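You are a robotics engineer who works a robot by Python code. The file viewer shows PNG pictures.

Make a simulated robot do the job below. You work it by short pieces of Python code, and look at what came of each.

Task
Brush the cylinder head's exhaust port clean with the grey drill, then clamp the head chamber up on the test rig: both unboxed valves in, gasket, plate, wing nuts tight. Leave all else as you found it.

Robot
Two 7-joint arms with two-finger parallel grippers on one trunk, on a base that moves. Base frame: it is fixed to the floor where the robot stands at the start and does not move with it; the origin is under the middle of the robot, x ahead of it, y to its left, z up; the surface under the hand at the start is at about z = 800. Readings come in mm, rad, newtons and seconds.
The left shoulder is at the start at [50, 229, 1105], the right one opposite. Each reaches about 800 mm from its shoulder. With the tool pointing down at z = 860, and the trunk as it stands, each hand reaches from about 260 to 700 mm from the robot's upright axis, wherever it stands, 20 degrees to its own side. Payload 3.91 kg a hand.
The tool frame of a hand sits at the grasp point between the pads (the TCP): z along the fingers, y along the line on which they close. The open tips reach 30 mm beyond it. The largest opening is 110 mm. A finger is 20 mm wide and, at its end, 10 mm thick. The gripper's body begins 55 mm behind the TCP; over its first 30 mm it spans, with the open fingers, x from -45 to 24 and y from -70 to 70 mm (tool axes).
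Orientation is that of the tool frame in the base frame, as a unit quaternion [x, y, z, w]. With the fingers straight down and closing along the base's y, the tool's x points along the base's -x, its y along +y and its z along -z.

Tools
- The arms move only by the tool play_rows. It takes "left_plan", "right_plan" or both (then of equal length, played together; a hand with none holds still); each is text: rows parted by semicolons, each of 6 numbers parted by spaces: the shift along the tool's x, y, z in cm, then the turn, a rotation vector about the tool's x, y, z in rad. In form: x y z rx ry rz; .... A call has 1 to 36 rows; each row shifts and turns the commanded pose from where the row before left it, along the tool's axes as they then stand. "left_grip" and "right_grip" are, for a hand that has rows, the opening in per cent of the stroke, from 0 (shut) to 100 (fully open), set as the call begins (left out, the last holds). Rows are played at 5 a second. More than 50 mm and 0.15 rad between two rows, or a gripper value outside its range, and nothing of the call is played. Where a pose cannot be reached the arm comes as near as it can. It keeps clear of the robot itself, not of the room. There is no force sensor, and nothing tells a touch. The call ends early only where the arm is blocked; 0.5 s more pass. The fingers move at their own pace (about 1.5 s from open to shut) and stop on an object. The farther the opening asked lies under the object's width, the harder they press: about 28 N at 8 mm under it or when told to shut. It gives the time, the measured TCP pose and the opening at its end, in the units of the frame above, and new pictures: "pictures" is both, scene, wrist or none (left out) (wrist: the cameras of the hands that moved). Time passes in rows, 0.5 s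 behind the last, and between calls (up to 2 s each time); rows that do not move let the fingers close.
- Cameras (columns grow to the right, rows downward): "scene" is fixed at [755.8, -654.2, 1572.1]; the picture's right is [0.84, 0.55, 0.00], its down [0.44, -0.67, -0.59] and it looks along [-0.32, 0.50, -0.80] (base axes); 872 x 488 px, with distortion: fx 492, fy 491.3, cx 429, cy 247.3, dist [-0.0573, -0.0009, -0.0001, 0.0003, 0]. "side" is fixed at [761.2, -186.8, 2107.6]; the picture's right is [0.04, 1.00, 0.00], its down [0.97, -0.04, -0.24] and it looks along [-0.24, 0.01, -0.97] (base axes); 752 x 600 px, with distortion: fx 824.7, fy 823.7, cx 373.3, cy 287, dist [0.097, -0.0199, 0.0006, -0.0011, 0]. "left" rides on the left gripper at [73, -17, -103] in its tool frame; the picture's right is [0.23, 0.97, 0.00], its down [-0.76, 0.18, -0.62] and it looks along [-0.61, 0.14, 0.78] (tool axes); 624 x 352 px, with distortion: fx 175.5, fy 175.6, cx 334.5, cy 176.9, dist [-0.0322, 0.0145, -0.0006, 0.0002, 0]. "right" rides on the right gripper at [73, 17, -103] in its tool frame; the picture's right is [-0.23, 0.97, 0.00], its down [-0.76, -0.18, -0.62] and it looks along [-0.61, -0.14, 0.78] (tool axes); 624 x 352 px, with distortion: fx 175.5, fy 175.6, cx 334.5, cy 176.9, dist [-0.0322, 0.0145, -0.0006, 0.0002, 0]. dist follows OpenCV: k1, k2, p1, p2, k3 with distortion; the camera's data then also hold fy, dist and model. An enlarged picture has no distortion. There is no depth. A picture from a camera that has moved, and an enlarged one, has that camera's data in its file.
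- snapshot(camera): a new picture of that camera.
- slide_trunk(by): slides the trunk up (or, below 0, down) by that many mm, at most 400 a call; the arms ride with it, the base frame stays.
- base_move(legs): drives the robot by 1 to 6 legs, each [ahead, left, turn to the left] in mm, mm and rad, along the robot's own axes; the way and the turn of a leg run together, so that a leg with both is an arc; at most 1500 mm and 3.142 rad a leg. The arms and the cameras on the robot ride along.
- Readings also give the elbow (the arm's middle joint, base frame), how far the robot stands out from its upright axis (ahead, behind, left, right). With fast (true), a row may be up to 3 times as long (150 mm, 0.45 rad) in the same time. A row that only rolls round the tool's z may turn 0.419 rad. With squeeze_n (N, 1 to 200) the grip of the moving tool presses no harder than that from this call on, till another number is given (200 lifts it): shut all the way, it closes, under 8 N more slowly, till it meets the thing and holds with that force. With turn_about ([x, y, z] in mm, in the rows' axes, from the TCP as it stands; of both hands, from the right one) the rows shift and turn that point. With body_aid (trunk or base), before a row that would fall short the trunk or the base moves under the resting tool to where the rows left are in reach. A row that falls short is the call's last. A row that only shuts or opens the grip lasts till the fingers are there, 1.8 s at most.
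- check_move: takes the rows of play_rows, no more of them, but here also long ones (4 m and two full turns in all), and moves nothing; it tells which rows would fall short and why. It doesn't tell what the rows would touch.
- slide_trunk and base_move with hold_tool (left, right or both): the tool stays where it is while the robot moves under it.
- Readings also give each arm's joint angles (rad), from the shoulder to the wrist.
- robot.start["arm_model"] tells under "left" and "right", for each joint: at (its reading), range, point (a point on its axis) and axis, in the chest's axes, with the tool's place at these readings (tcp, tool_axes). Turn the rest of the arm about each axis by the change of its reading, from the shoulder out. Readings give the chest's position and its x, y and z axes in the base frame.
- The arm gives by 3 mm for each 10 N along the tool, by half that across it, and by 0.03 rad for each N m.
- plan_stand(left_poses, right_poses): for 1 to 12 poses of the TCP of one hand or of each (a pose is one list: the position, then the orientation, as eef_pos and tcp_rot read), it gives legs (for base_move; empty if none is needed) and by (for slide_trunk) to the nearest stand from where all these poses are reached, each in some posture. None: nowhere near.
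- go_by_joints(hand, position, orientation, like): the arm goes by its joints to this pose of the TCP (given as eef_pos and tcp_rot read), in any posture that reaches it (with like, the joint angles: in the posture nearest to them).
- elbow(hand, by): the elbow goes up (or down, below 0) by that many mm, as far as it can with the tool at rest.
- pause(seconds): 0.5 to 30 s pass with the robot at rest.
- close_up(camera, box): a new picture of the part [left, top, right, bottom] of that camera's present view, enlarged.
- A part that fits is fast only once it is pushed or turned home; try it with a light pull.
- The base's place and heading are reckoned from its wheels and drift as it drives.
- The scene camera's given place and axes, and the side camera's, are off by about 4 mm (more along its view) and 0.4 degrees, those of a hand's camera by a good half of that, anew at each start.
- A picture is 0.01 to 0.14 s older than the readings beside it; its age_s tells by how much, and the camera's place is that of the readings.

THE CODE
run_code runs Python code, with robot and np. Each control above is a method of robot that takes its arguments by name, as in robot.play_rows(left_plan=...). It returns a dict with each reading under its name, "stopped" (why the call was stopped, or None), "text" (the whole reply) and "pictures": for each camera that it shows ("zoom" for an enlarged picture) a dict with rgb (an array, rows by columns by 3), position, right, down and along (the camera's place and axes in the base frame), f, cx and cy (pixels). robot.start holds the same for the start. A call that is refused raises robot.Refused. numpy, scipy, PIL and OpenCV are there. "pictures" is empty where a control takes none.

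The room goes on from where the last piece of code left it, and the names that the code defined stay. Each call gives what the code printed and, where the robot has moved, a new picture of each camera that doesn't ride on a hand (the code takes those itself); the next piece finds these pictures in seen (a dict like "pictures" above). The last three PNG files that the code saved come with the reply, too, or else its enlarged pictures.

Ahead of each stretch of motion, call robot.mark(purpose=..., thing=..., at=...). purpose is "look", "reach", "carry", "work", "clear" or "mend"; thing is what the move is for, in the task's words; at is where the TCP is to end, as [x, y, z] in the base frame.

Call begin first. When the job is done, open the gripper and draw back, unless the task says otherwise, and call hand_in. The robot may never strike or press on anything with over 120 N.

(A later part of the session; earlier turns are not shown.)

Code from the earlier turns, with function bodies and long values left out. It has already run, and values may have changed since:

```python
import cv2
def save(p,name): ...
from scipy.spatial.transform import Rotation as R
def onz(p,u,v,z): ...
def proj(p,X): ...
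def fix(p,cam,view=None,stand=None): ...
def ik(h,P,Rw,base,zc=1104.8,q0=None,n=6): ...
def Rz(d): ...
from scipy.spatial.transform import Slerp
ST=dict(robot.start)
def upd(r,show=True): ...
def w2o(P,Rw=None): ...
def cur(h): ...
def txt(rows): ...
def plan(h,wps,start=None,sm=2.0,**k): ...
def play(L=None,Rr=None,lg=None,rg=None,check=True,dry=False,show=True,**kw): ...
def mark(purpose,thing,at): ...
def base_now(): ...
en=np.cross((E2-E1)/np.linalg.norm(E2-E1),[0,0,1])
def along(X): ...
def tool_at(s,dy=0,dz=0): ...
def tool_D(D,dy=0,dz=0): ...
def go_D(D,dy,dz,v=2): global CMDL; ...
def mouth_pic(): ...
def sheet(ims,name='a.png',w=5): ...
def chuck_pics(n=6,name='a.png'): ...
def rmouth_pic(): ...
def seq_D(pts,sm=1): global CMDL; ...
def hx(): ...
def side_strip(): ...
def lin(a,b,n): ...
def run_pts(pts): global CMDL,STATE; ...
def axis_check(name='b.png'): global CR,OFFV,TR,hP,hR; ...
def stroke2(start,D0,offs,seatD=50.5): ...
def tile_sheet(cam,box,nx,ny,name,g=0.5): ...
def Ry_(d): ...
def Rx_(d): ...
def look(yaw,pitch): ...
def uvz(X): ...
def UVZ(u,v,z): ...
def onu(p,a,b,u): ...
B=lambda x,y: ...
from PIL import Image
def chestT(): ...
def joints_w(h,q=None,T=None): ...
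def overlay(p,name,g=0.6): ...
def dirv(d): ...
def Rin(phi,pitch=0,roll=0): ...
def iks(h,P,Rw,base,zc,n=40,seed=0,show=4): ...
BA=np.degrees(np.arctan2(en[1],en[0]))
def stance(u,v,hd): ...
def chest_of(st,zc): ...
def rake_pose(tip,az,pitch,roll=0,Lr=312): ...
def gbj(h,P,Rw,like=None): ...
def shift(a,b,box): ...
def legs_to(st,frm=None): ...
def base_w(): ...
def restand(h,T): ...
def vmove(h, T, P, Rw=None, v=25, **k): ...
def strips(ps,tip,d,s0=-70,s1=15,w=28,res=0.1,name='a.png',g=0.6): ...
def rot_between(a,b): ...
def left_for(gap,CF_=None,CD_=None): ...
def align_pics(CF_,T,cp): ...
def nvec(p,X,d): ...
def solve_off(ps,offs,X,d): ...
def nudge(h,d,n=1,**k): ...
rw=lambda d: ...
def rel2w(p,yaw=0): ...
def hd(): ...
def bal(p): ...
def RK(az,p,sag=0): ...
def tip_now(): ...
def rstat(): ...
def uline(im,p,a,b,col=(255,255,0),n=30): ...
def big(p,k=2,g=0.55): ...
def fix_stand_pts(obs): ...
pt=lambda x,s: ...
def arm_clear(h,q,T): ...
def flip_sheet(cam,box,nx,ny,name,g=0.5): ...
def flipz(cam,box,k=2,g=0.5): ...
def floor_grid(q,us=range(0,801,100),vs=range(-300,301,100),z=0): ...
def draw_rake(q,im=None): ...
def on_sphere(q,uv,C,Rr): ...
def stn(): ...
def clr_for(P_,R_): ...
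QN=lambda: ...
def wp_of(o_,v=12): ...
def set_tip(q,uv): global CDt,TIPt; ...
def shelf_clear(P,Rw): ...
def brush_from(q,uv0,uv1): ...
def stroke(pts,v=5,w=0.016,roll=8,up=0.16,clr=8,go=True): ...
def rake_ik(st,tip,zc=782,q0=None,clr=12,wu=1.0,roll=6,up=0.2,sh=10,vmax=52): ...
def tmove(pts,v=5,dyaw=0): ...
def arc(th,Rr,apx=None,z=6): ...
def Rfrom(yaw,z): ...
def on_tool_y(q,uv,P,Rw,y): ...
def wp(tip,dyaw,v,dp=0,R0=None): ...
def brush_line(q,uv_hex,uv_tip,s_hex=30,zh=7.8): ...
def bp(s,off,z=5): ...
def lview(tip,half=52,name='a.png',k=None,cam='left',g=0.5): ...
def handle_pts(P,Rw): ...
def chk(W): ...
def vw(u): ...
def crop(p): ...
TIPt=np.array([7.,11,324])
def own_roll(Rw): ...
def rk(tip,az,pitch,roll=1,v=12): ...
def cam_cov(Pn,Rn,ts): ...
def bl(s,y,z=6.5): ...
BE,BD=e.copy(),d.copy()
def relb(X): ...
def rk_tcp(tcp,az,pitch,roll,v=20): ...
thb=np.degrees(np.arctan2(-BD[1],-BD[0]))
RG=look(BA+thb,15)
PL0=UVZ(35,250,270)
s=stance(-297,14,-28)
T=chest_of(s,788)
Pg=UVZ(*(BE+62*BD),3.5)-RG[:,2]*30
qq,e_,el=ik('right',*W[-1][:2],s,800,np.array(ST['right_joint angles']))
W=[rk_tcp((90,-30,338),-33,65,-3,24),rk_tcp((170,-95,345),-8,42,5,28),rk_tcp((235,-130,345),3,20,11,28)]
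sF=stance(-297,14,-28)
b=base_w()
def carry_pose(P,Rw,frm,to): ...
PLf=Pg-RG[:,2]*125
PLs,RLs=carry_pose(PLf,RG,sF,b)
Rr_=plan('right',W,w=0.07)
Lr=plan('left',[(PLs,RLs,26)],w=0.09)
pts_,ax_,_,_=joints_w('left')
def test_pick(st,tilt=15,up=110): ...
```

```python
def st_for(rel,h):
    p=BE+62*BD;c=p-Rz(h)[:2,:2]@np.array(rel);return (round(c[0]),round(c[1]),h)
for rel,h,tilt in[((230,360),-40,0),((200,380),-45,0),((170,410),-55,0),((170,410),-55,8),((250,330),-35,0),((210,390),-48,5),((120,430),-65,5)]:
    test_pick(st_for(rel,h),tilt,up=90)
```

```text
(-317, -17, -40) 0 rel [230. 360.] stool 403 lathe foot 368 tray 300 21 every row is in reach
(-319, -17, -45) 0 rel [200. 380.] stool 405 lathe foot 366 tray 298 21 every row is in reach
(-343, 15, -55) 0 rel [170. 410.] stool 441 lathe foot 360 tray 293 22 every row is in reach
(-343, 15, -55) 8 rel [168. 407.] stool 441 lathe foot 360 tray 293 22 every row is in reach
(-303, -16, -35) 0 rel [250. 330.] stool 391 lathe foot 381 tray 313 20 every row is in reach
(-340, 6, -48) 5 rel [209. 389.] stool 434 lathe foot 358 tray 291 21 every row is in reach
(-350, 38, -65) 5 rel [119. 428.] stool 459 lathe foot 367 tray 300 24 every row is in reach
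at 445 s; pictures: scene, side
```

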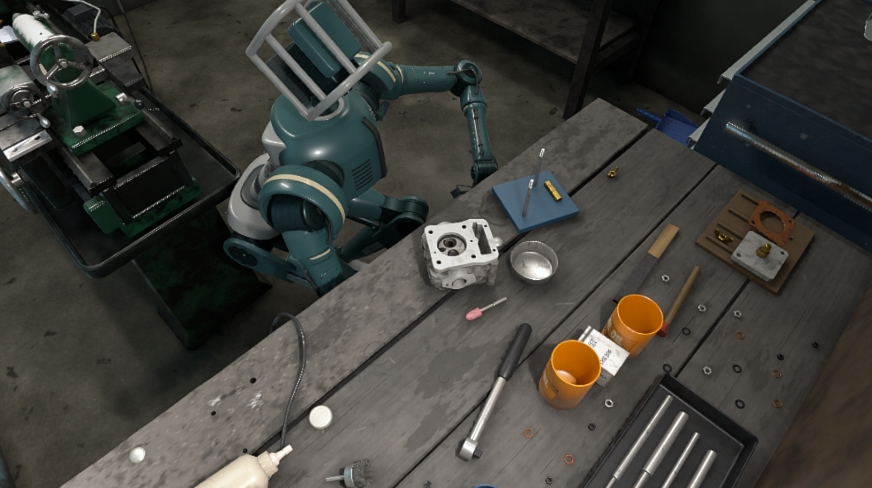

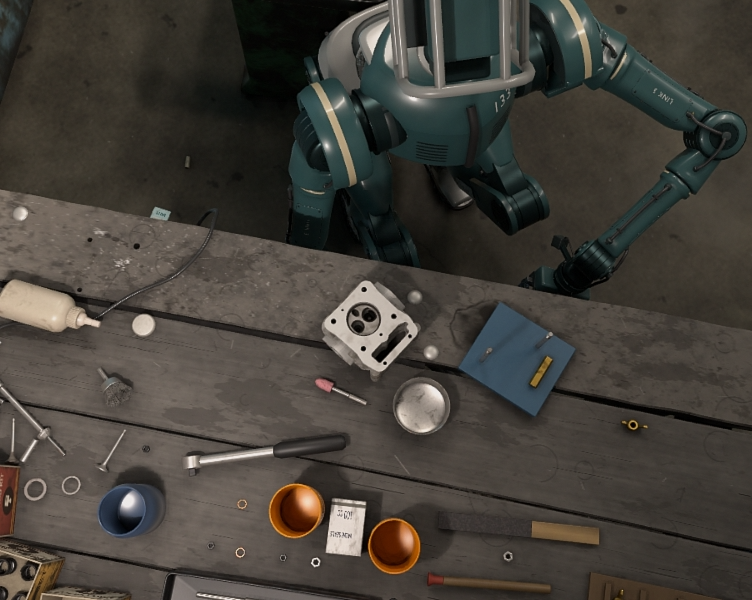

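```python
stF=st_for((248,335),-40);sF=stance(*stF);print(stF)
RG=look(BA+thb,0);Pg=UVZ(*(BE+62*BD),3.5)-RG[:,2]*30
P1,R1=carry_pose(Pg+[0,0,95],RG,sF,b)
PL,RL=cur('left');mid=(PL+P1)/2;out=mid-[b[0],b[1],0];out[2]=0;mid=mid+out/np.linalg.norm(out)*70
Rm=Slerp([0,1],R.from_matrix([RL,R1]))(0.5).as_matrix()
Lr=plan('left',[(mid,Rm,26),(P1,R1,26)],w=0.09)
W=[rk_tcp((90,-30,338),-33,65,-3,24),rk_tcp((165,-100,360),-10,42,5,28),rk_tcp((190,-185,430),0,22,11,26)];chk(W)
print([uvz(w_[0]+w_[1]@TIPt).round() for w_ in W])
mark('mend','fallen brush, reach for it',P1)
r=play(Lr,plan('right',W,w=0.07),lg=50);rstat()
pts_,ax_,_,_=joints_w('left');print('left elbow after the turn',uvz(carry_pose(pts_[3],np.eye(3),b,sF)[0]).round(),arm_clear('left',np.array(ST['left_joint angles']),chest_of(sF,ST['chest position'][2])).round())
```

```text
(-314, 13, -40)
TCP [ 90. -30. 338.] handle [167. 119. 352.] [194. 165. 351.] shelf 97 q [ 0.51  0.78 -1.27  1.83  0.35 -1.59  0.64] 0.0 [129.  80.   8.]
TCP [ 165. -100.  360.] handle [189.  65. 384.] [201. 116. 388.] shelf 82 q [-0.08  0.79 -0.64  1.87 -0.35 -1.3   0.22] 0.0 [129. 110.  83.]
TCP [ 190. -185.  430.] handle [183. -21. 467.] [187.  31. 476.] shelf 177 q [-0.12  1.25 -0.88  1.97 -0.67 -1.26  0.81] 0.0 [129.  96.   3.]
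[array([ 202., -109.,   45.]), array([ 401., -147.,  143.]), array([ 490., -190.,  308.])]
t 448.1 stopped: stopped in row 15 (right hand): the arm was blocked; the commanded pose is now the measured one
  left [261.57 323.02 228.8 ] yaw 34.4 z [ 11.95  -8.79 -98.89] w 49.9 q [ 0.8   0.86 -1.87  1.48  0.95 -0.57  1.24]
  right [ 526.88 -265.83  356.4 ] yaw 59.5 z [ 69.83 -27.85 -65.94] w 62.2 q [ 0.25  0.98 -1.13  1.88 -0.19 -1.36  0.51]
clock: 448.1
left_eef_pos: [260.6, 325.3, 228.8]
left_tcp_rot: [-0.295, 0.953, -0.06, 0.044]
left_gripper_width: 49.9
left_joint angles: [0.801, 0.862, -1.868, 1.484, 0.946, -0.567, 1.236]
left_elbow: [74.5, 441.9, 647.6]
right_eef_pos: [523.8, -264.5, 356.4]
right_tcp_rot: [-0.471, 0.78, -0.33, 0.248]
right_gripper_width: 62.2
right_joint angles: [0.246, 0.981, -1.127, 1.883, -0.192, -1.365, 0.511]
right_elbow: [310.4, -462.5, 624.2]
left joints allow a turn about the tool's z of: [4.887, -2.618]
right joints allow a turn about the tool's z of: [3.316, -4.189]
trunk travel left (down, up): [-22.0, 481.0]
robot x, y, heading: [42.9, -50.4, 0.352]
stands out: [415.0, 295.0, 520.0, 548.0]
chest position: [46.0, -52.9, 803.7]
chest axes: [[0.9377, 0.3476, -0.0013], [-0.3475, 0.9377, 0.0019], [0.0019, -0.0014, 1.0]]
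stopped in row 15 (right hand): the arm was blocked; the commanded pose is now the measured one
tip [ 385.7 -143.2  131.8] az -9.0 pitch 43.8 roll 5.8 TCP [ 156. -102.  356.] S [-189. -167.  803.] E [  -8. -344.  623.] W [ 14. -80. 481.] clear [127.  88.  12.   6.  13.]
left elbow after the turn [129. 228. 650.] [ 67.   2. -41.  46.  53.]
at 448 s; pictures: scene, side
```

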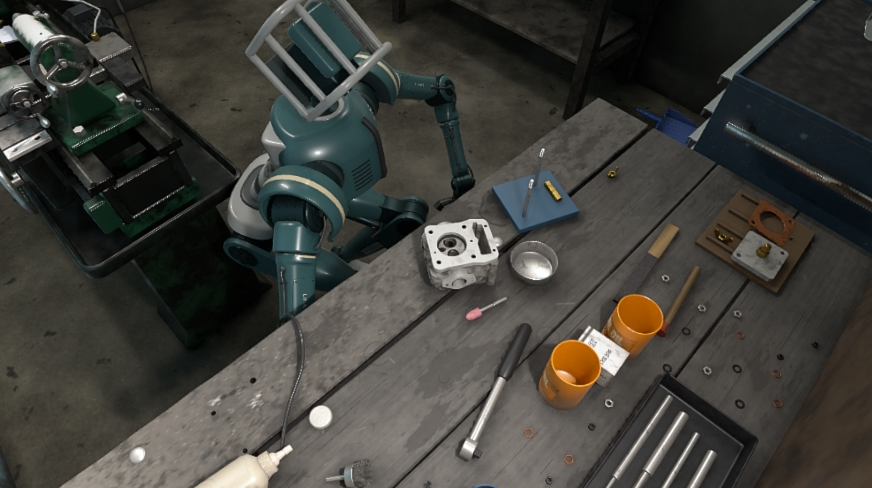

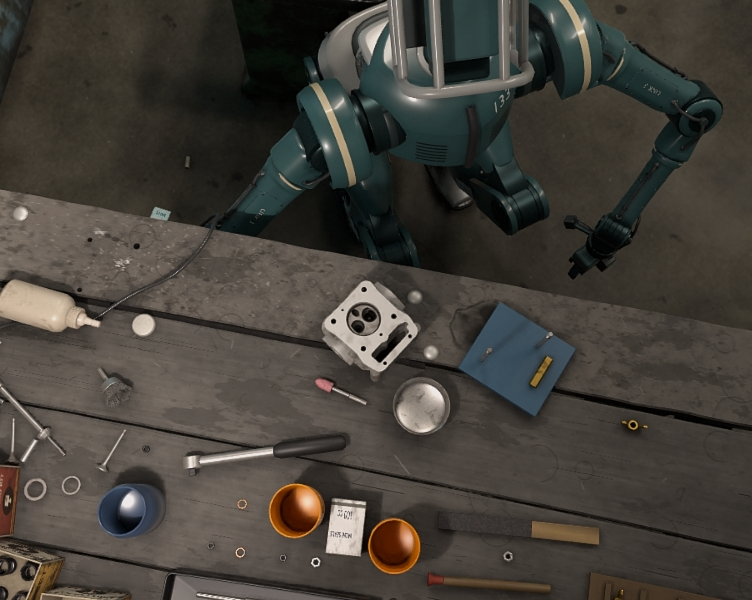

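```python
r=upd(robot.elbow(hand='right',by=-120),False);print(r['stopped']);rstat();print(ST['right_joint angles'])
r=upd(robot.elbow(hand='left',by=-150),False);print(r['stopped'],ST['left_joint angles'])
pts_,ax_,_,_=joints_w('left');print('left elbow after the turn',uvz(carry_pose(pts_[3],np.eye(3),b,sF)[0]).round(),arm_clear('left',np.array(ST['left_joint angles']),chest_of(sF,ST['chest position'][2])).round())
```

```text
None
tip [ 391.9 -144.1  136.6] az -9.1 pitch 43.1 roll 6.1 TCP [ 159. -102.  358.] S [-191. -166.  801.] E [-170. -311.  527.] W [ 16. -79. 481.] clear [129. 139. 151. 185. 145.]
[-0.293, 0.456, -0.225, 1.887, -0.475, -1.14, -0.162]
None [-0.113, 0.393, -0.215, 1.491, 0.492, -1.204, 0.377]
left elbow after the turn [-66. 253. 513.] [ 67.  68.  73. 130. 137.]
at 454 s; pictures: scene, side
```

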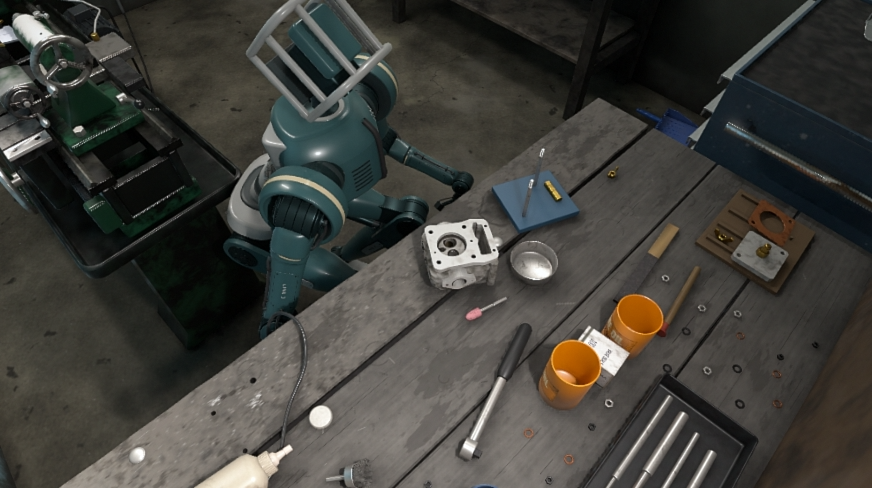

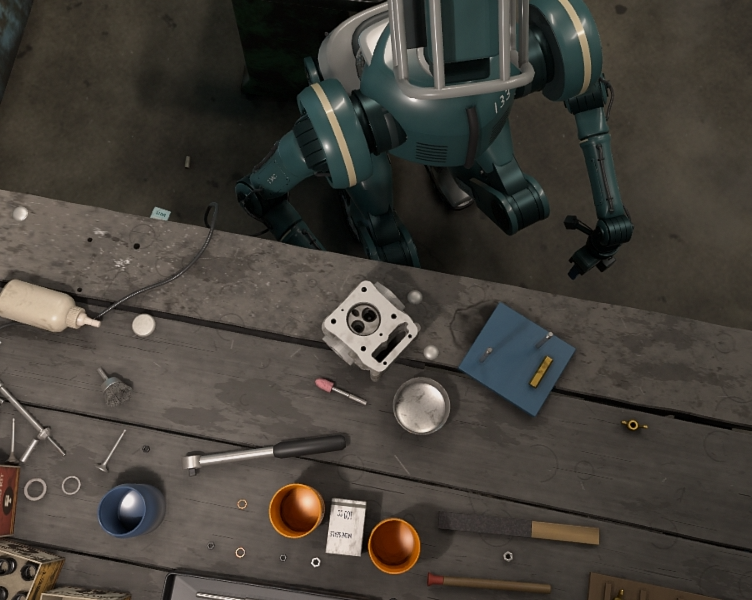

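```python
W=[rk_tcp((175,-125,395),-5,30,8,20),rk_tcp((190,-180,425),0,22,11,20)]
mark('mend','fallen brush, reach for it',P1)
r=play(plan('left',[(P1,R1,22)],w=0.08),plan('right',W,w=0.06));rstat()
pts_,ax_,_,_=joints_w('left');print('left elbow after the turn',uvz(carry_pose(pts_[3],np.eye(3),b,sF)[0]).round(),arm_clear('left',np.array(ST['left_joint angles']),chest_of(sF,ST['chest position'][2])).round())
```

```text
t 457.0 stopped: None
  left [162.18 348.67 126.8 ] yaw 53.6 z [   0.09   -0.18 -100.  ] w 49.9 q [-0.18  0.32 -0.13  1.15  0.36 -0.95  0.56]
  right [ 542.78 -349.17  425.5 ] yaw 47.4 z [ 91.65 -21.65 -33.65] w 62.2 q [-0.58  0.61 -0.    1.97 -0.8  -0.8   0.19]
tip [ 489.6 -185.8  302.1] az -0.3 pitch 22.2 roll 10.7 TCP [ 190. -179.  425.] S [-191. -166.  800.] E [-194. -382.  577.] W [   9. -178.  489.] clear [129. 144. 156. 178. 129.]
left elbow after the turn [-94. 252. 508.] [ 67.  74.  87. 148. 155.]
at 457 s; pictures: scene, side
```

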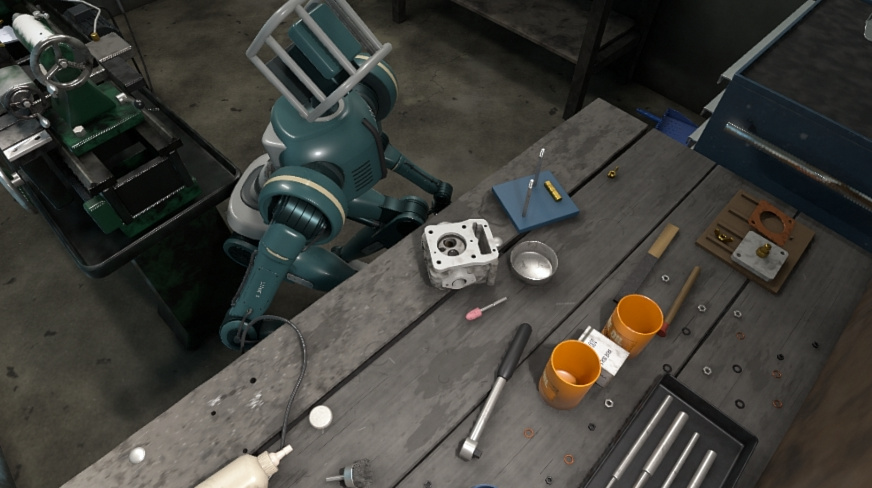

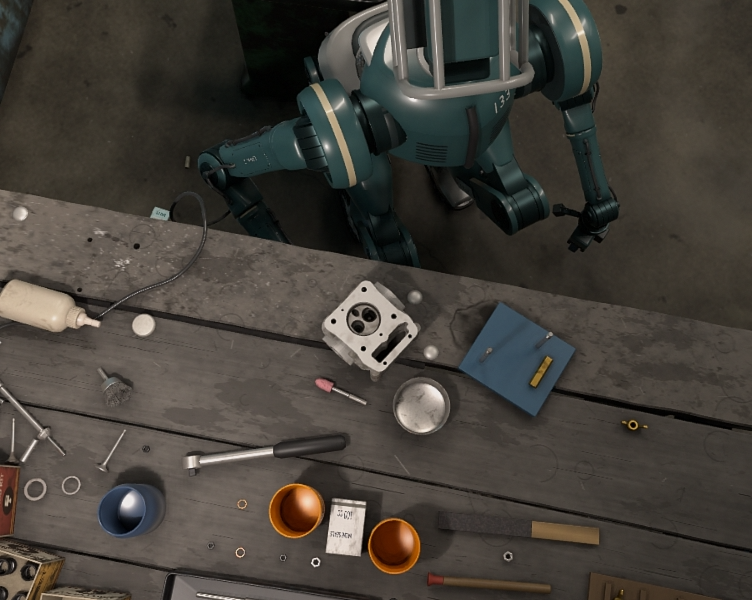

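```python
s1=stance(-308,14,12);l1=legs_to(s1,base_w());l2=legs_to(sF,s1);print(l1,l2)
mark('mend','fallen brush, reach for it',Pg+[0,0,95])
r=upd(robot.base_move(legs=[l1,l2],hold_tool='right'));rstat()
b=base_w();print(uvz([b[0],b[1],0]),np.degrees(b[2])-BA,'left',uvz(cur('left')[0]))
q=lview((100,110,0),110)
```

```text
[53.436410595624295, -4.326969907436736, -0.37455364928058754] [-5.776056993588032, -2.506985884055639, -0.9075712110370514]
t 463.9 stopped: None
  left [446.38 181.88 126.9 ] yaw 13.1 z [  -0.2    -0.02 -100.  ] w 49.9 q [-0.18  0.32 -0.13  1.15  0.36 -0.95  0.56]
  right [ 537.  -354.2  426.5] yaw 46.3 z [ 91.47 -22.76 -33.4 ] w 62.2 q [ 0.11  0.38 -0.65  1.71 -0.62 -0.63 -0.3 ]
tip [ 485.3 -195.5  303.9] az -1.0 pitch 22.1 roll 10.8 TCP [ 186. -185.  426.] S [-289. -219.  801.] E [-256. -328.  512.] W [   7. -182.  490.] clear [227. 236. 246. 263. 142.]
[-309.86   14.06    0.  ] -7.140758631247074 left [-22.61 316.8  126.9 ]
Traceback (most recent call last):
  File "code233", line 5, in <module>
    q=lview((100,110,0),110)
  File "code195", line 2, in lview
    p=fix(robot.snapshot(camera=cam)['pictures'][cam],cam);X=UVZ(*tip);u,v=proj(p,X)[0]
  File "code10", line 4, in fix
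    v=View(cam,p,CUR['stand'] if stand is None else stand)
  File "code9", line 4, in __init__
    s.cam=cam;s.pos=np.array(p['position'],float);s.R=Rm(p);s.stand=stand;s.tool=tool;s.obs={}
                                                      ~~^^^
TypeError: 'numpy.ndarray' object is not callable
at 464 s; pictures: scene, side
```

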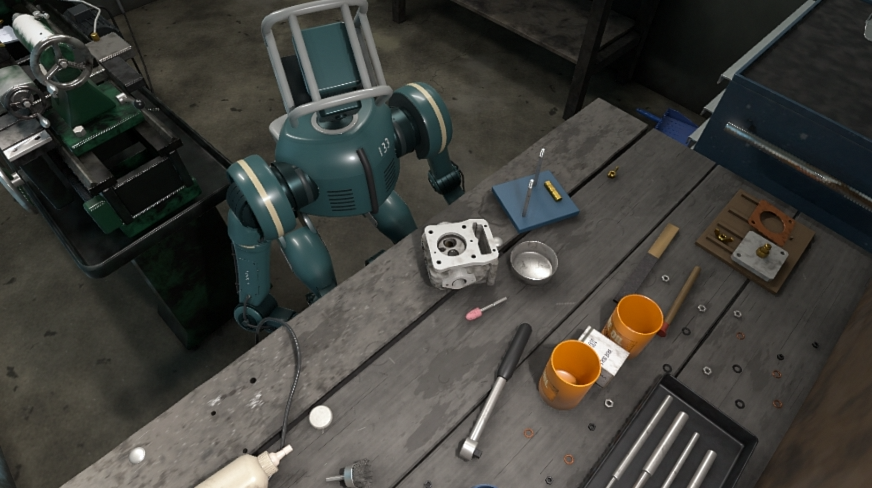

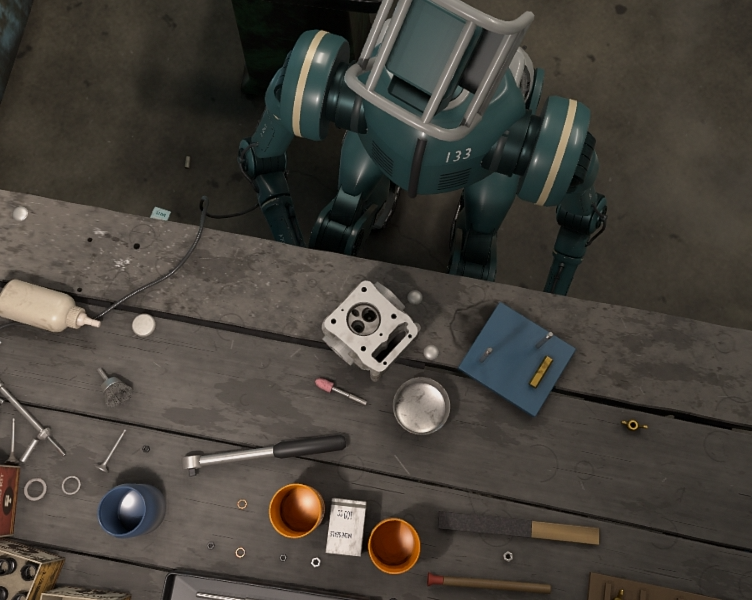

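```python
import linecache
L8=linecache.cache['code8'][2];i0=[i for i,ln in enumerate(L8) if ln.startswith('def Rm(')][0]
src=L8[i0]
for ln in L8[i0+1:]:
    if not ln.startswith((' ','\t')): break
    src+=ln
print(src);exec(src)
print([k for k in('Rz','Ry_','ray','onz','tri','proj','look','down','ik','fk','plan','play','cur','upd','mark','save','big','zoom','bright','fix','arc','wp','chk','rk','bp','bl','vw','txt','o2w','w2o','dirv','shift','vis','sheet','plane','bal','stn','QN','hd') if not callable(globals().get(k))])
q=lview((100,130,0),110)
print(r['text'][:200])
```

```text
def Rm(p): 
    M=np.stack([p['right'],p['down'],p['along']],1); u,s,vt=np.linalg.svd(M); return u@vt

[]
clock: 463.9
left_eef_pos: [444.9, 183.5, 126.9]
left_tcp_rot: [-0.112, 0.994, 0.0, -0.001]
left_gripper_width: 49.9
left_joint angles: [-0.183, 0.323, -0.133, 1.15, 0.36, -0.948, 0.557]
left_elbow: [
at 464 s; pictures: a.png
```

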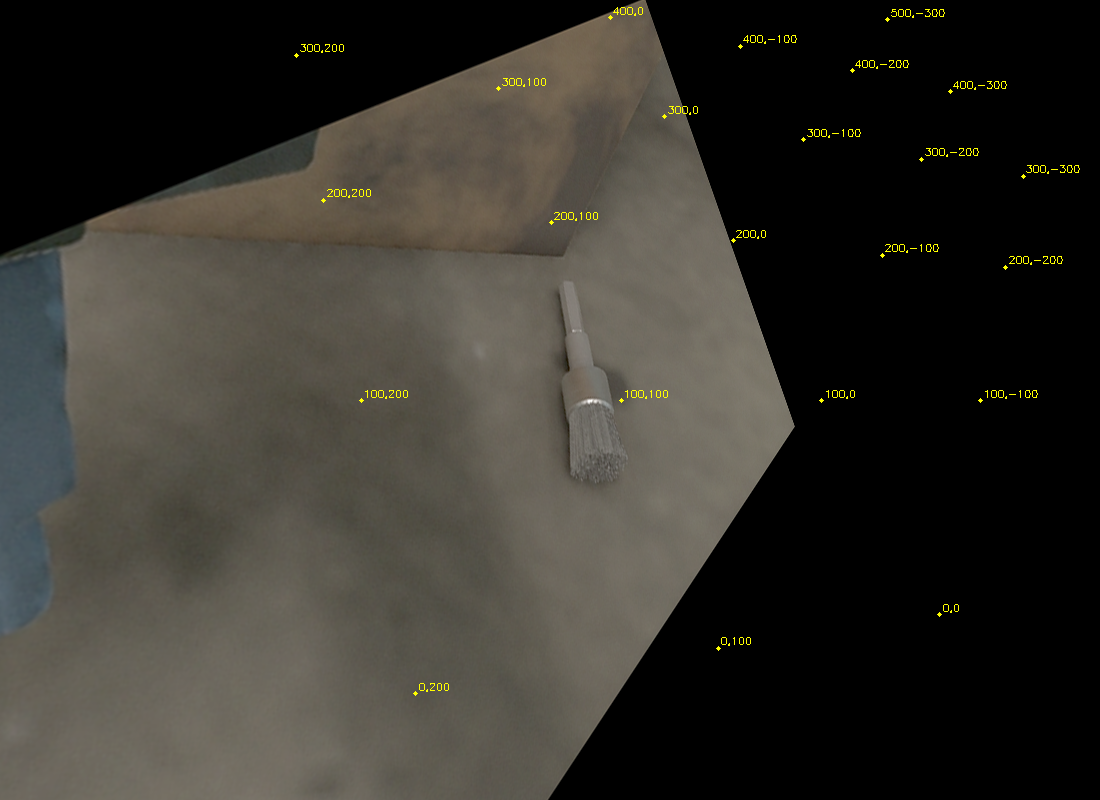

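```python
P,Rw=cur('right')
mark('mend','fallen brush, reach for it',Pg+[0,0,95])
r=play(None,plan('right',[(P+[0,0,70]+25*en,Rw,22)]));rstat()
l2=legs_to(sF,base_w());print(l2)
r=upd(robot.base_move(legs=[l2],hold_tool='right'));rstat();print(r['text'][-40:])
b=base_w();print(uvz([b[0],b[1],0]),np.degrees(b[2])-BA,'left',uvz(cur('left')[0]))
q=lview((100,110,0),80)
```

```text
t 465.5 stopped: None
  left [446.38 181.88 126.9 ] yaw 13.1 z [  -0.2    -0.02 -100.  ] w 49.9 q [-0.18  0.32 -0.13  1.15  0.36 -0.95  0.56]
  right [ 560.22 -360.11  492.5 ] yaw 46.4 z [ 91.39 -22.75 -33.62] w 62.2 q [ 0.24  0.43 -0.68  1.83 -0.39 -0.8  -0.44]
tip [ 509.  -196.1  369.2] az -1.0 pitch 22.2 roll 10.8 TCP [ 210. -186.  492.] S [-289. -219.  801.] E [-221. -346.  525.] W [  30. -183.  556.] clear [227. 226. 224. 226.  76.]
[-3.500220650380705, -2.7219830915312118, -0.5735019515922668]
t 468.1 stopped: None
  left [489.59  94.04 126.9 ] yaw -0.4 z [   0.    0. -100.] w 49.9 q [-0.18  0.32 -0.13  1.15  0.36 -0.95  0.56]
  right [ 560.22 -360.21  492.7 ] yaw 46.0 z [ 91.39 -22.68 -33.66] w 62.2 q [ 0.42  0.23 -0.85  1.62 -0.33 -0.72 -0.54]
tip [ 509.  -195.9  369.3] az -0.9 pitch 22.2 roll 11.0 TCP [ 210. -186.  493.] S [-343. -219.  801.] E [-236. -318.  527.] W [  31. -182.  557.] clear [281. 269. 246. 238.  75.]
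[0.0015, -0.0008, 1.0]]
cut short: leg 1
[-310.21   13.36    0.  ] -20.42555617396642 left [ 39.16 240.84 126.9 ]
at 468 s; pictures: scene, side, a.png
```

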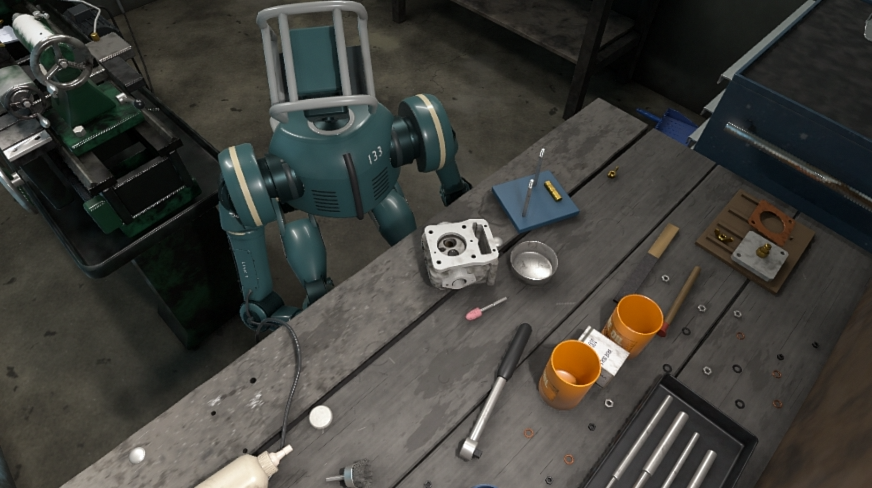

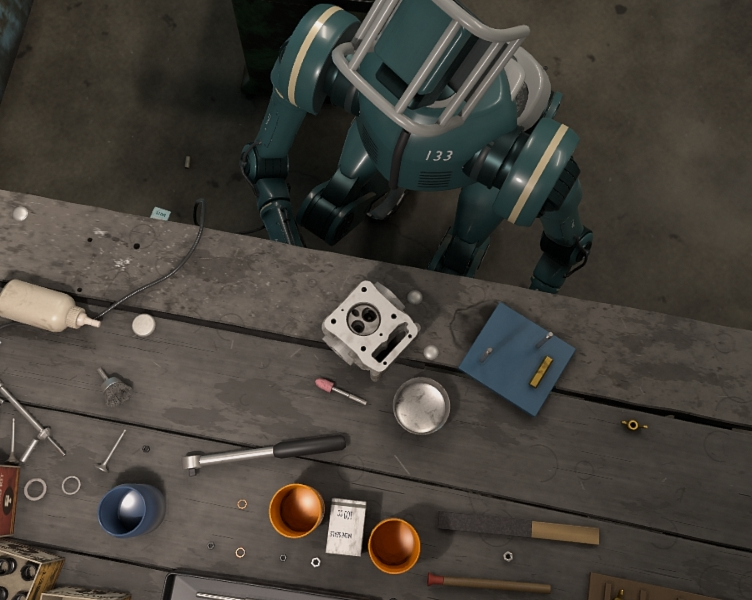

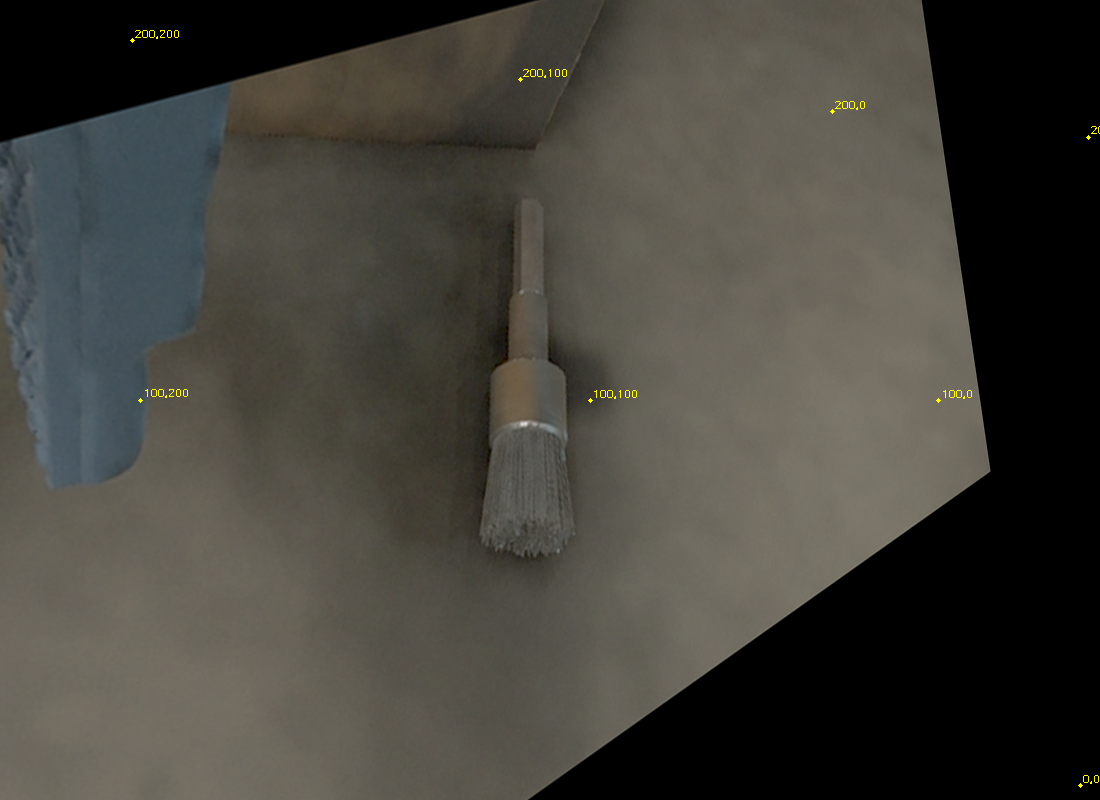

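```python
pr6=fix(robot.snapshot(camera='right')['pictures']['right'],'right');b6=big(pr6,2,0.5);im=floor_grid(b6,range(100,701,100),range(-600,-99,100),z=172)
for X in[(388,-459,369),(250,-405,430),(509,-196,369)]:
    u_=proj(b6,UVZ(*X))[0];print(u_);cv2.circle(im,(int(u_[0]),int(u_[1])),5,(255,0,0),-1)
Image.fromarray(im).save('c.png')
pl=fix(robot.snapshot(camera='left')['pictures']['left'],'left');save(big(pl,2,0.5),'b.png')
```

```text
[  401.75 -1178.29]
[ -4278.35 -21115.9 ]
[680.3  154.94]
at 468 s; pictures: c.png, b.png
```

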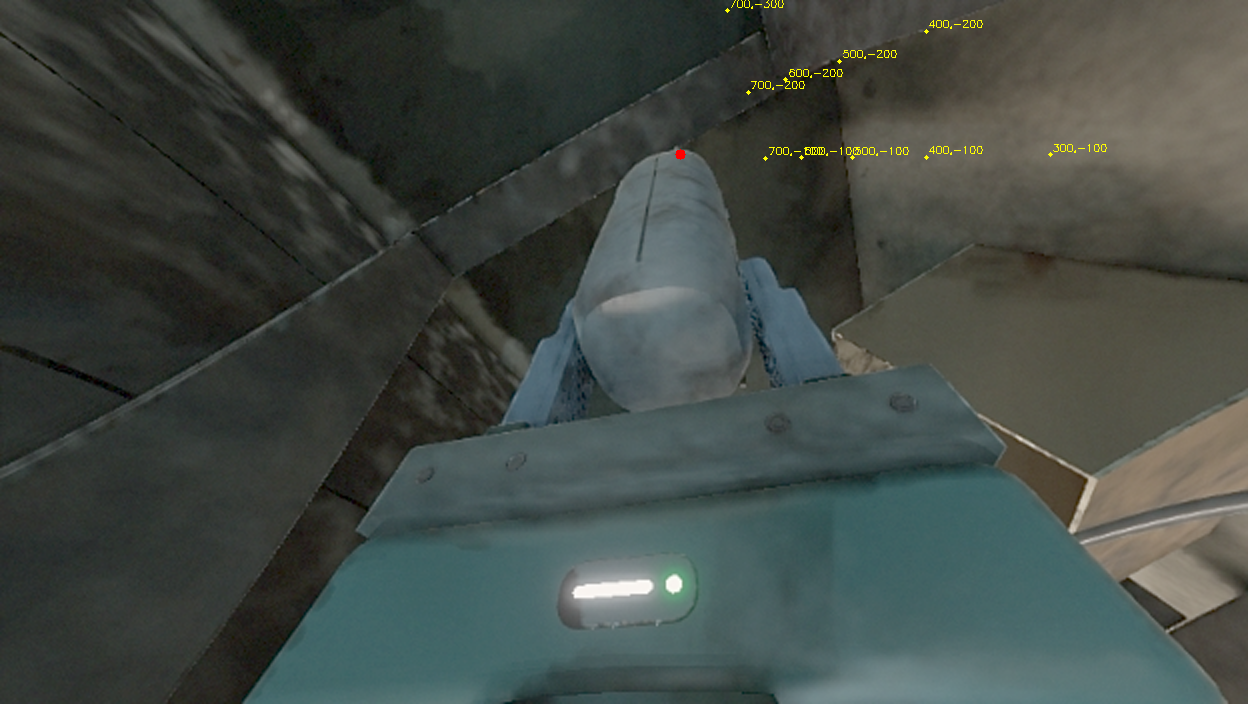

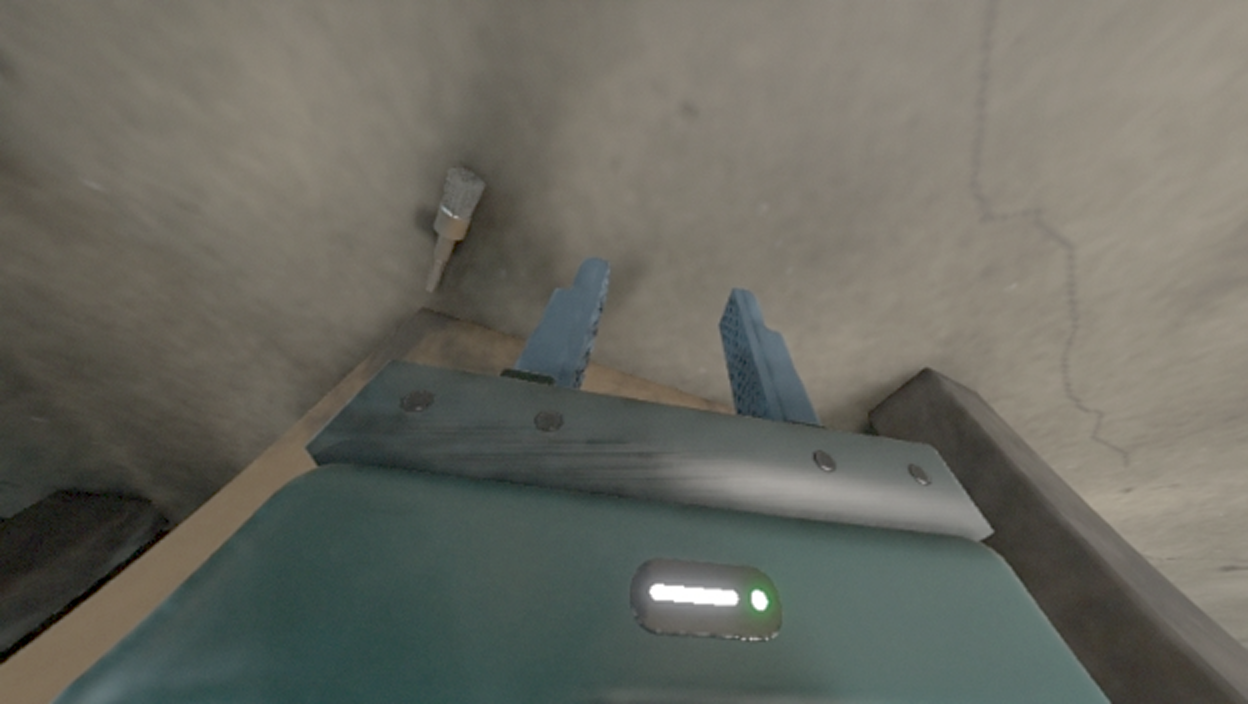

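```python
Po=np.array([401.96,158.42,449.1]);Ro=Rfrom(-13.5,[23.05,-40.21,-88.61])
Pc,Rc_=cur('left');qq=dict(pl);Mrel=Ro@Rc_.T
qq['position']=Po+Mrel@(pl['position']-Pc)
for k in('right','down','along'):qq[k]=Mrel@pl[k]
for uv in[(185,170),(100,110),(15,45),(390,27),(300,190),(0,135)]:print(uv,uvz(onz(qq,uv[0]/2,uv[1]/2,172)).round())
e,d=brush_line(q,(529,297),(527,535));BE,BD=e.copy(),d.copy();thb=np.degrees(np.arctan2(-BD[1],-BD[0]))
b=base_w()
def test_pick2(st,tilt=0):
    sF=stance(*st);RG=look(BA+thb,tilt);Pg=UVZ(*(BE+66*BD),3.5)-RG[:,2]*30
    P1,R1=carry_pose(Pg+[0,0,80],RG,sF,b);P2,R2=carry_pose(Pg+[0,0,18],RG,sF,b)
    rows=plan('left',[(P1,R1,30),(P2,R2,25)],w=0.1,sm=1)
    t=robot.check_move(left_plan=txt(rows))['text']
    c=np.array(st[:2]);print(st,tilt,'rel',relb(P2)[:2],'stool %.0f lathe foot %.0f tray %.0f'%(np.linalg.norm(c-[45,-195]),np.linalg.norm(c-[-649,-175]),np.linalg.norm(c-[-590,-142])),len(rows),t[:130])
for st in[(-290,-35,-28),(-280,-60,-21),(-270,-60,-21),(-295,-20,-30),(-300,-10,-34)]:test_pick2(st)
```

```text
(185, 170) [  633. -1169.   172.]
(100, 110) [  543. -1281.   172.]
(15, 45) [  448. -1312.   172.]
(390, 27) [  29. -175.  172.]
(300, 190) [ 443. -644.  172.]
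(0, 135) [ 1119. -2489.   172.]
hex/neck [123.3 113.5   7.8] tip [ 62.5 125.5  10. ] L 61.9 th 168.9 end [152.7 107.7] apex [359.  67.]
(-290, -35, -28) 0 rel [261. 315.] stool 371 lathe foot 385 tray 319 7 every row is in reach
(-280, -60, -21) 0 rel [279. 300.] stool 352 lathe foot 387 tray 321 8 every row is in reach
(-270, -60, -21) 0 rel [269. 297.] stool 343 lathe foot 396 tray 330 8 every row is in reach
(-295, -20, -30) 0 rel [261. 313.] stool 382 lathe foot 386 tray 319 6 every row is in reach
(-300, -10, -34) 0 rel [249. 325.] stool 391 lathe foot 386 tray 319 6 every row is in reach
at 468 s; pictures: scene, side
```

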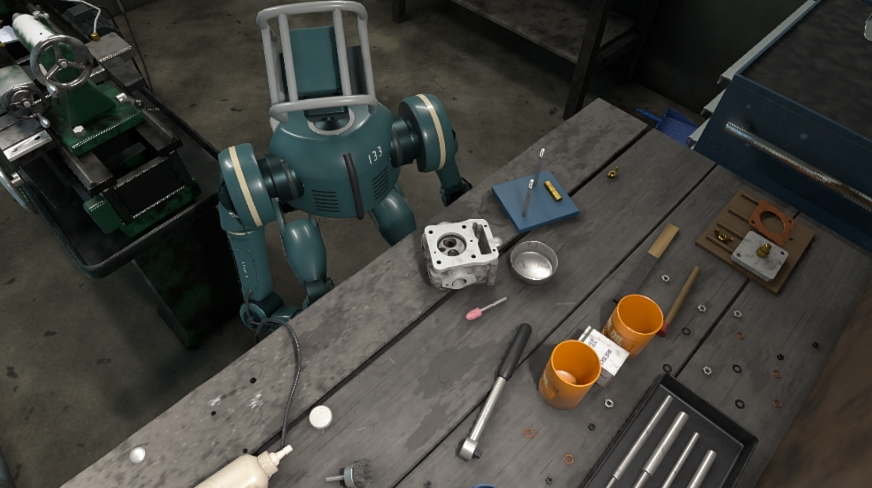

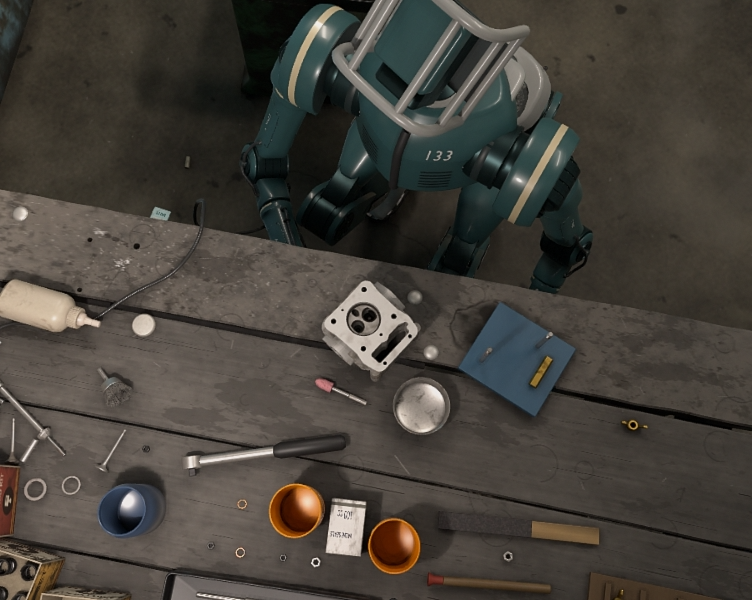

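```python
sF=stance(-280,-45,-25)
mark('mend','fallen brush, reach for it',UVZ(88,120,110))
r=upd(robot.base_move(legs=[legs_to(sF,base_w())]),False);print(r['stopped'],r['text'][-30:])
r=upd(robot.slide_trunk(by=-20));rstat()
b=base_w();print(uvz([b[0],b[1],0]),np.degrees(b[2])-BA,'left',uvz(cur('left')[0]))
q=lview((100,118,0),60)
```

```text
None 0001], [0.0014, -0.0009, 1.0]]
t 470.6 stopped: None
  left [515.34  -1.57 119.6 ] yaw -5.0 z [   0.    0. -100.] w 49.9 q [-0.18  0.32 -0.13  1.14  0.36 -0.94  0.56]
  right [ 550.28 -460.55  480.7 ] yaw 41.5 z [ 89.22 -30.19 -33.58] w 62.2 q [ 0.43  0.24 -0.88  1.61 -0.35 -0.71 -0.5 ]
tip [ 520.  -320.8  357.5] az -5.7 pitch 22.2 roll 10.9 TCP [ 222. -286.  481.] S [-331. -274.  795.] E [-231. -385.  522.] W [  45. -267.  545.] clear [269. 260. 243. 237.  88.]
[-279.29  -45.25    0.  ] -25.030642898299597 left [ 85.63 153.41 119.6 ]
at 471 s; pictures: scene, side, a.png
```

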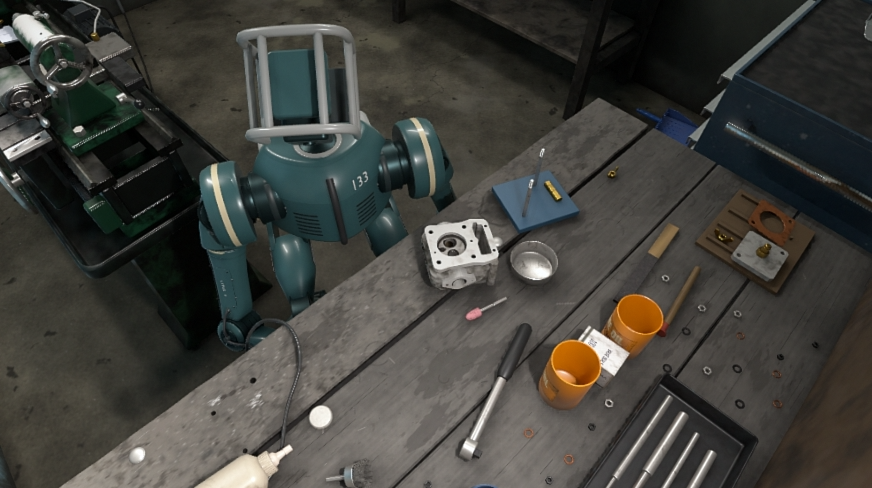

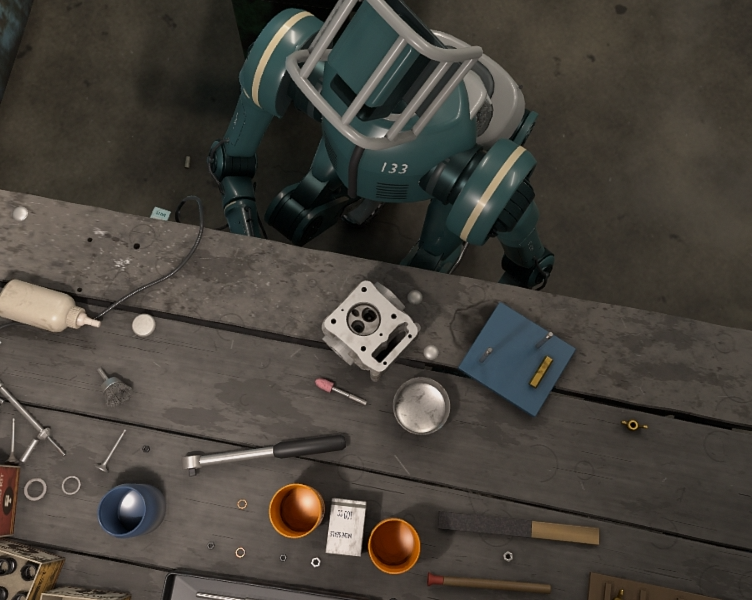

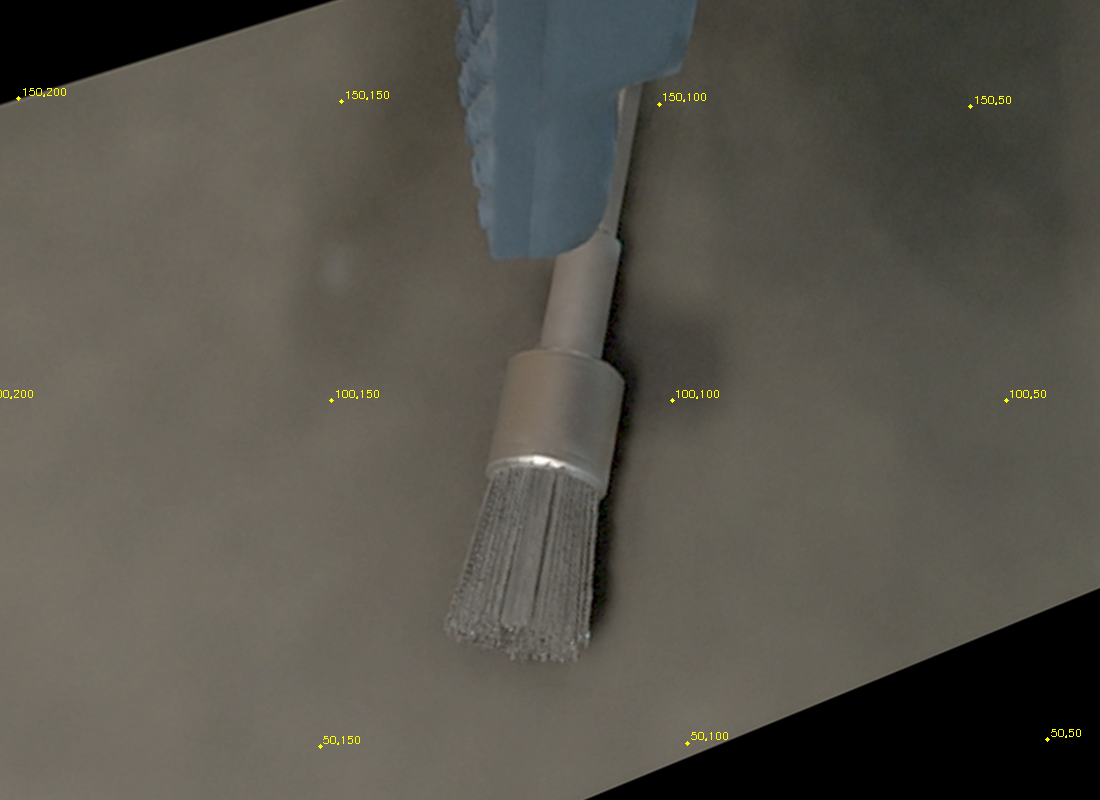

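```python
a=uvz(onz(q,592,243,8));c_=uvz(onz(q,518,642,10));cc=uvz(onz(q,557,428,8.5));print(a,c_,cc)
dd=(a-c_)[:2];dd/=np.linalg.norm(dd);thb=np.degrees(np.arctan2(dd[1],dd[0]));print(thb)
RG=look(BA+thb,0);Pg=UVZ(cc[0],cc[1],32.5)
rows=plan('left',[(Pg+[0,0,45],RG,20),(Pg,RG,12)],w=0.08)
mark('mend','fallen brush, pick it up',Pg)
r=play(rows,None,lg=44)
if r is not None:
    print(uvz(cur('left')[0]),arm_clear('left',np.array(ST['left_joint angles']),chestT()).round())
    q=lview((cc[0],cc[1],0),70)
```

```text
[121.69 111.81   8.  ] [ 62.01 123.29  10.  ] [ 92.66 117.5    8.5 ]
-10.89391653806069
10 rows; check: left hand would fall short: row 9 (row 9: the arm is stretched; short by 6.0 mm and 0.0 rad; no clear posture reaches the last pose from here; with body_aid the robot looks for a place from which the rows are in reach)
at 471 s; pictures: scene, side
```

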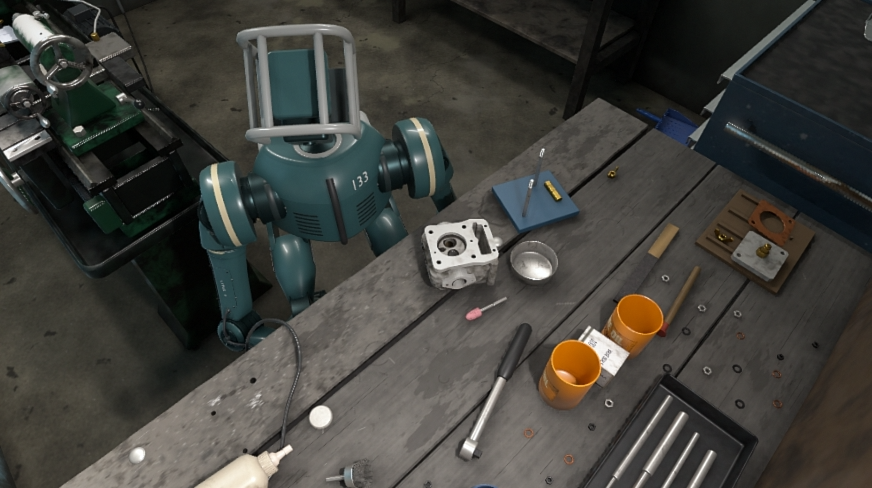

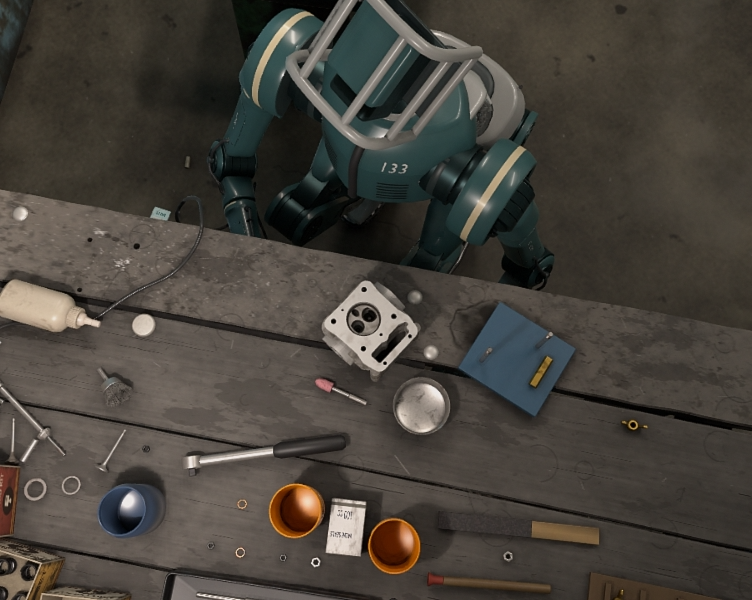

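```python
print(ST['trunk travel left (down, up)'],ST['chest position'])
for tilt in(4,7,10):
    for ds in(0,-5):
        RG=look(BA+thb,tilt);Pg=UVZ(*(cc[:2]+ds*dd),2.5+10*np.sin(np.radians(tilt)))-RG[:,2]*30-RG[:,2]*0
        rows=plan('left',[(Pg+[0,0,45],RG,20),(Pg,RG,12)],w=0.08)
        print(tilt,ds,robot.check_move(left_plan=txt(rows))['text'][:150])
```

```text
[-15.0, 488.0] [112.7, -110.8, 794.7]
4 0 every row is in reach
4 -5 every row is in reach
7 0 every row is in reach
7 -5 left hand would fall short: row 7, 8, 9 (row 7: the arm would meet the robot's body; short by 9.0 mm and 0.017 rad; no clear posture reaches the last 
10 0 left hand would fall short: row 6, 7, 8, 9 (row 6: the arm would meet the robot's body; short by 11.0 mm and 0.052 rad; no clear posture reaches the l
10 -5 left hand would fall short: row 5, 6, 7, 8, 9, 10 (row 5: the arm would meet the robot's body; short by 4.0 mm and 0.035 rad; no clear posture reaches
at 471 s; pictures: scene, side
```

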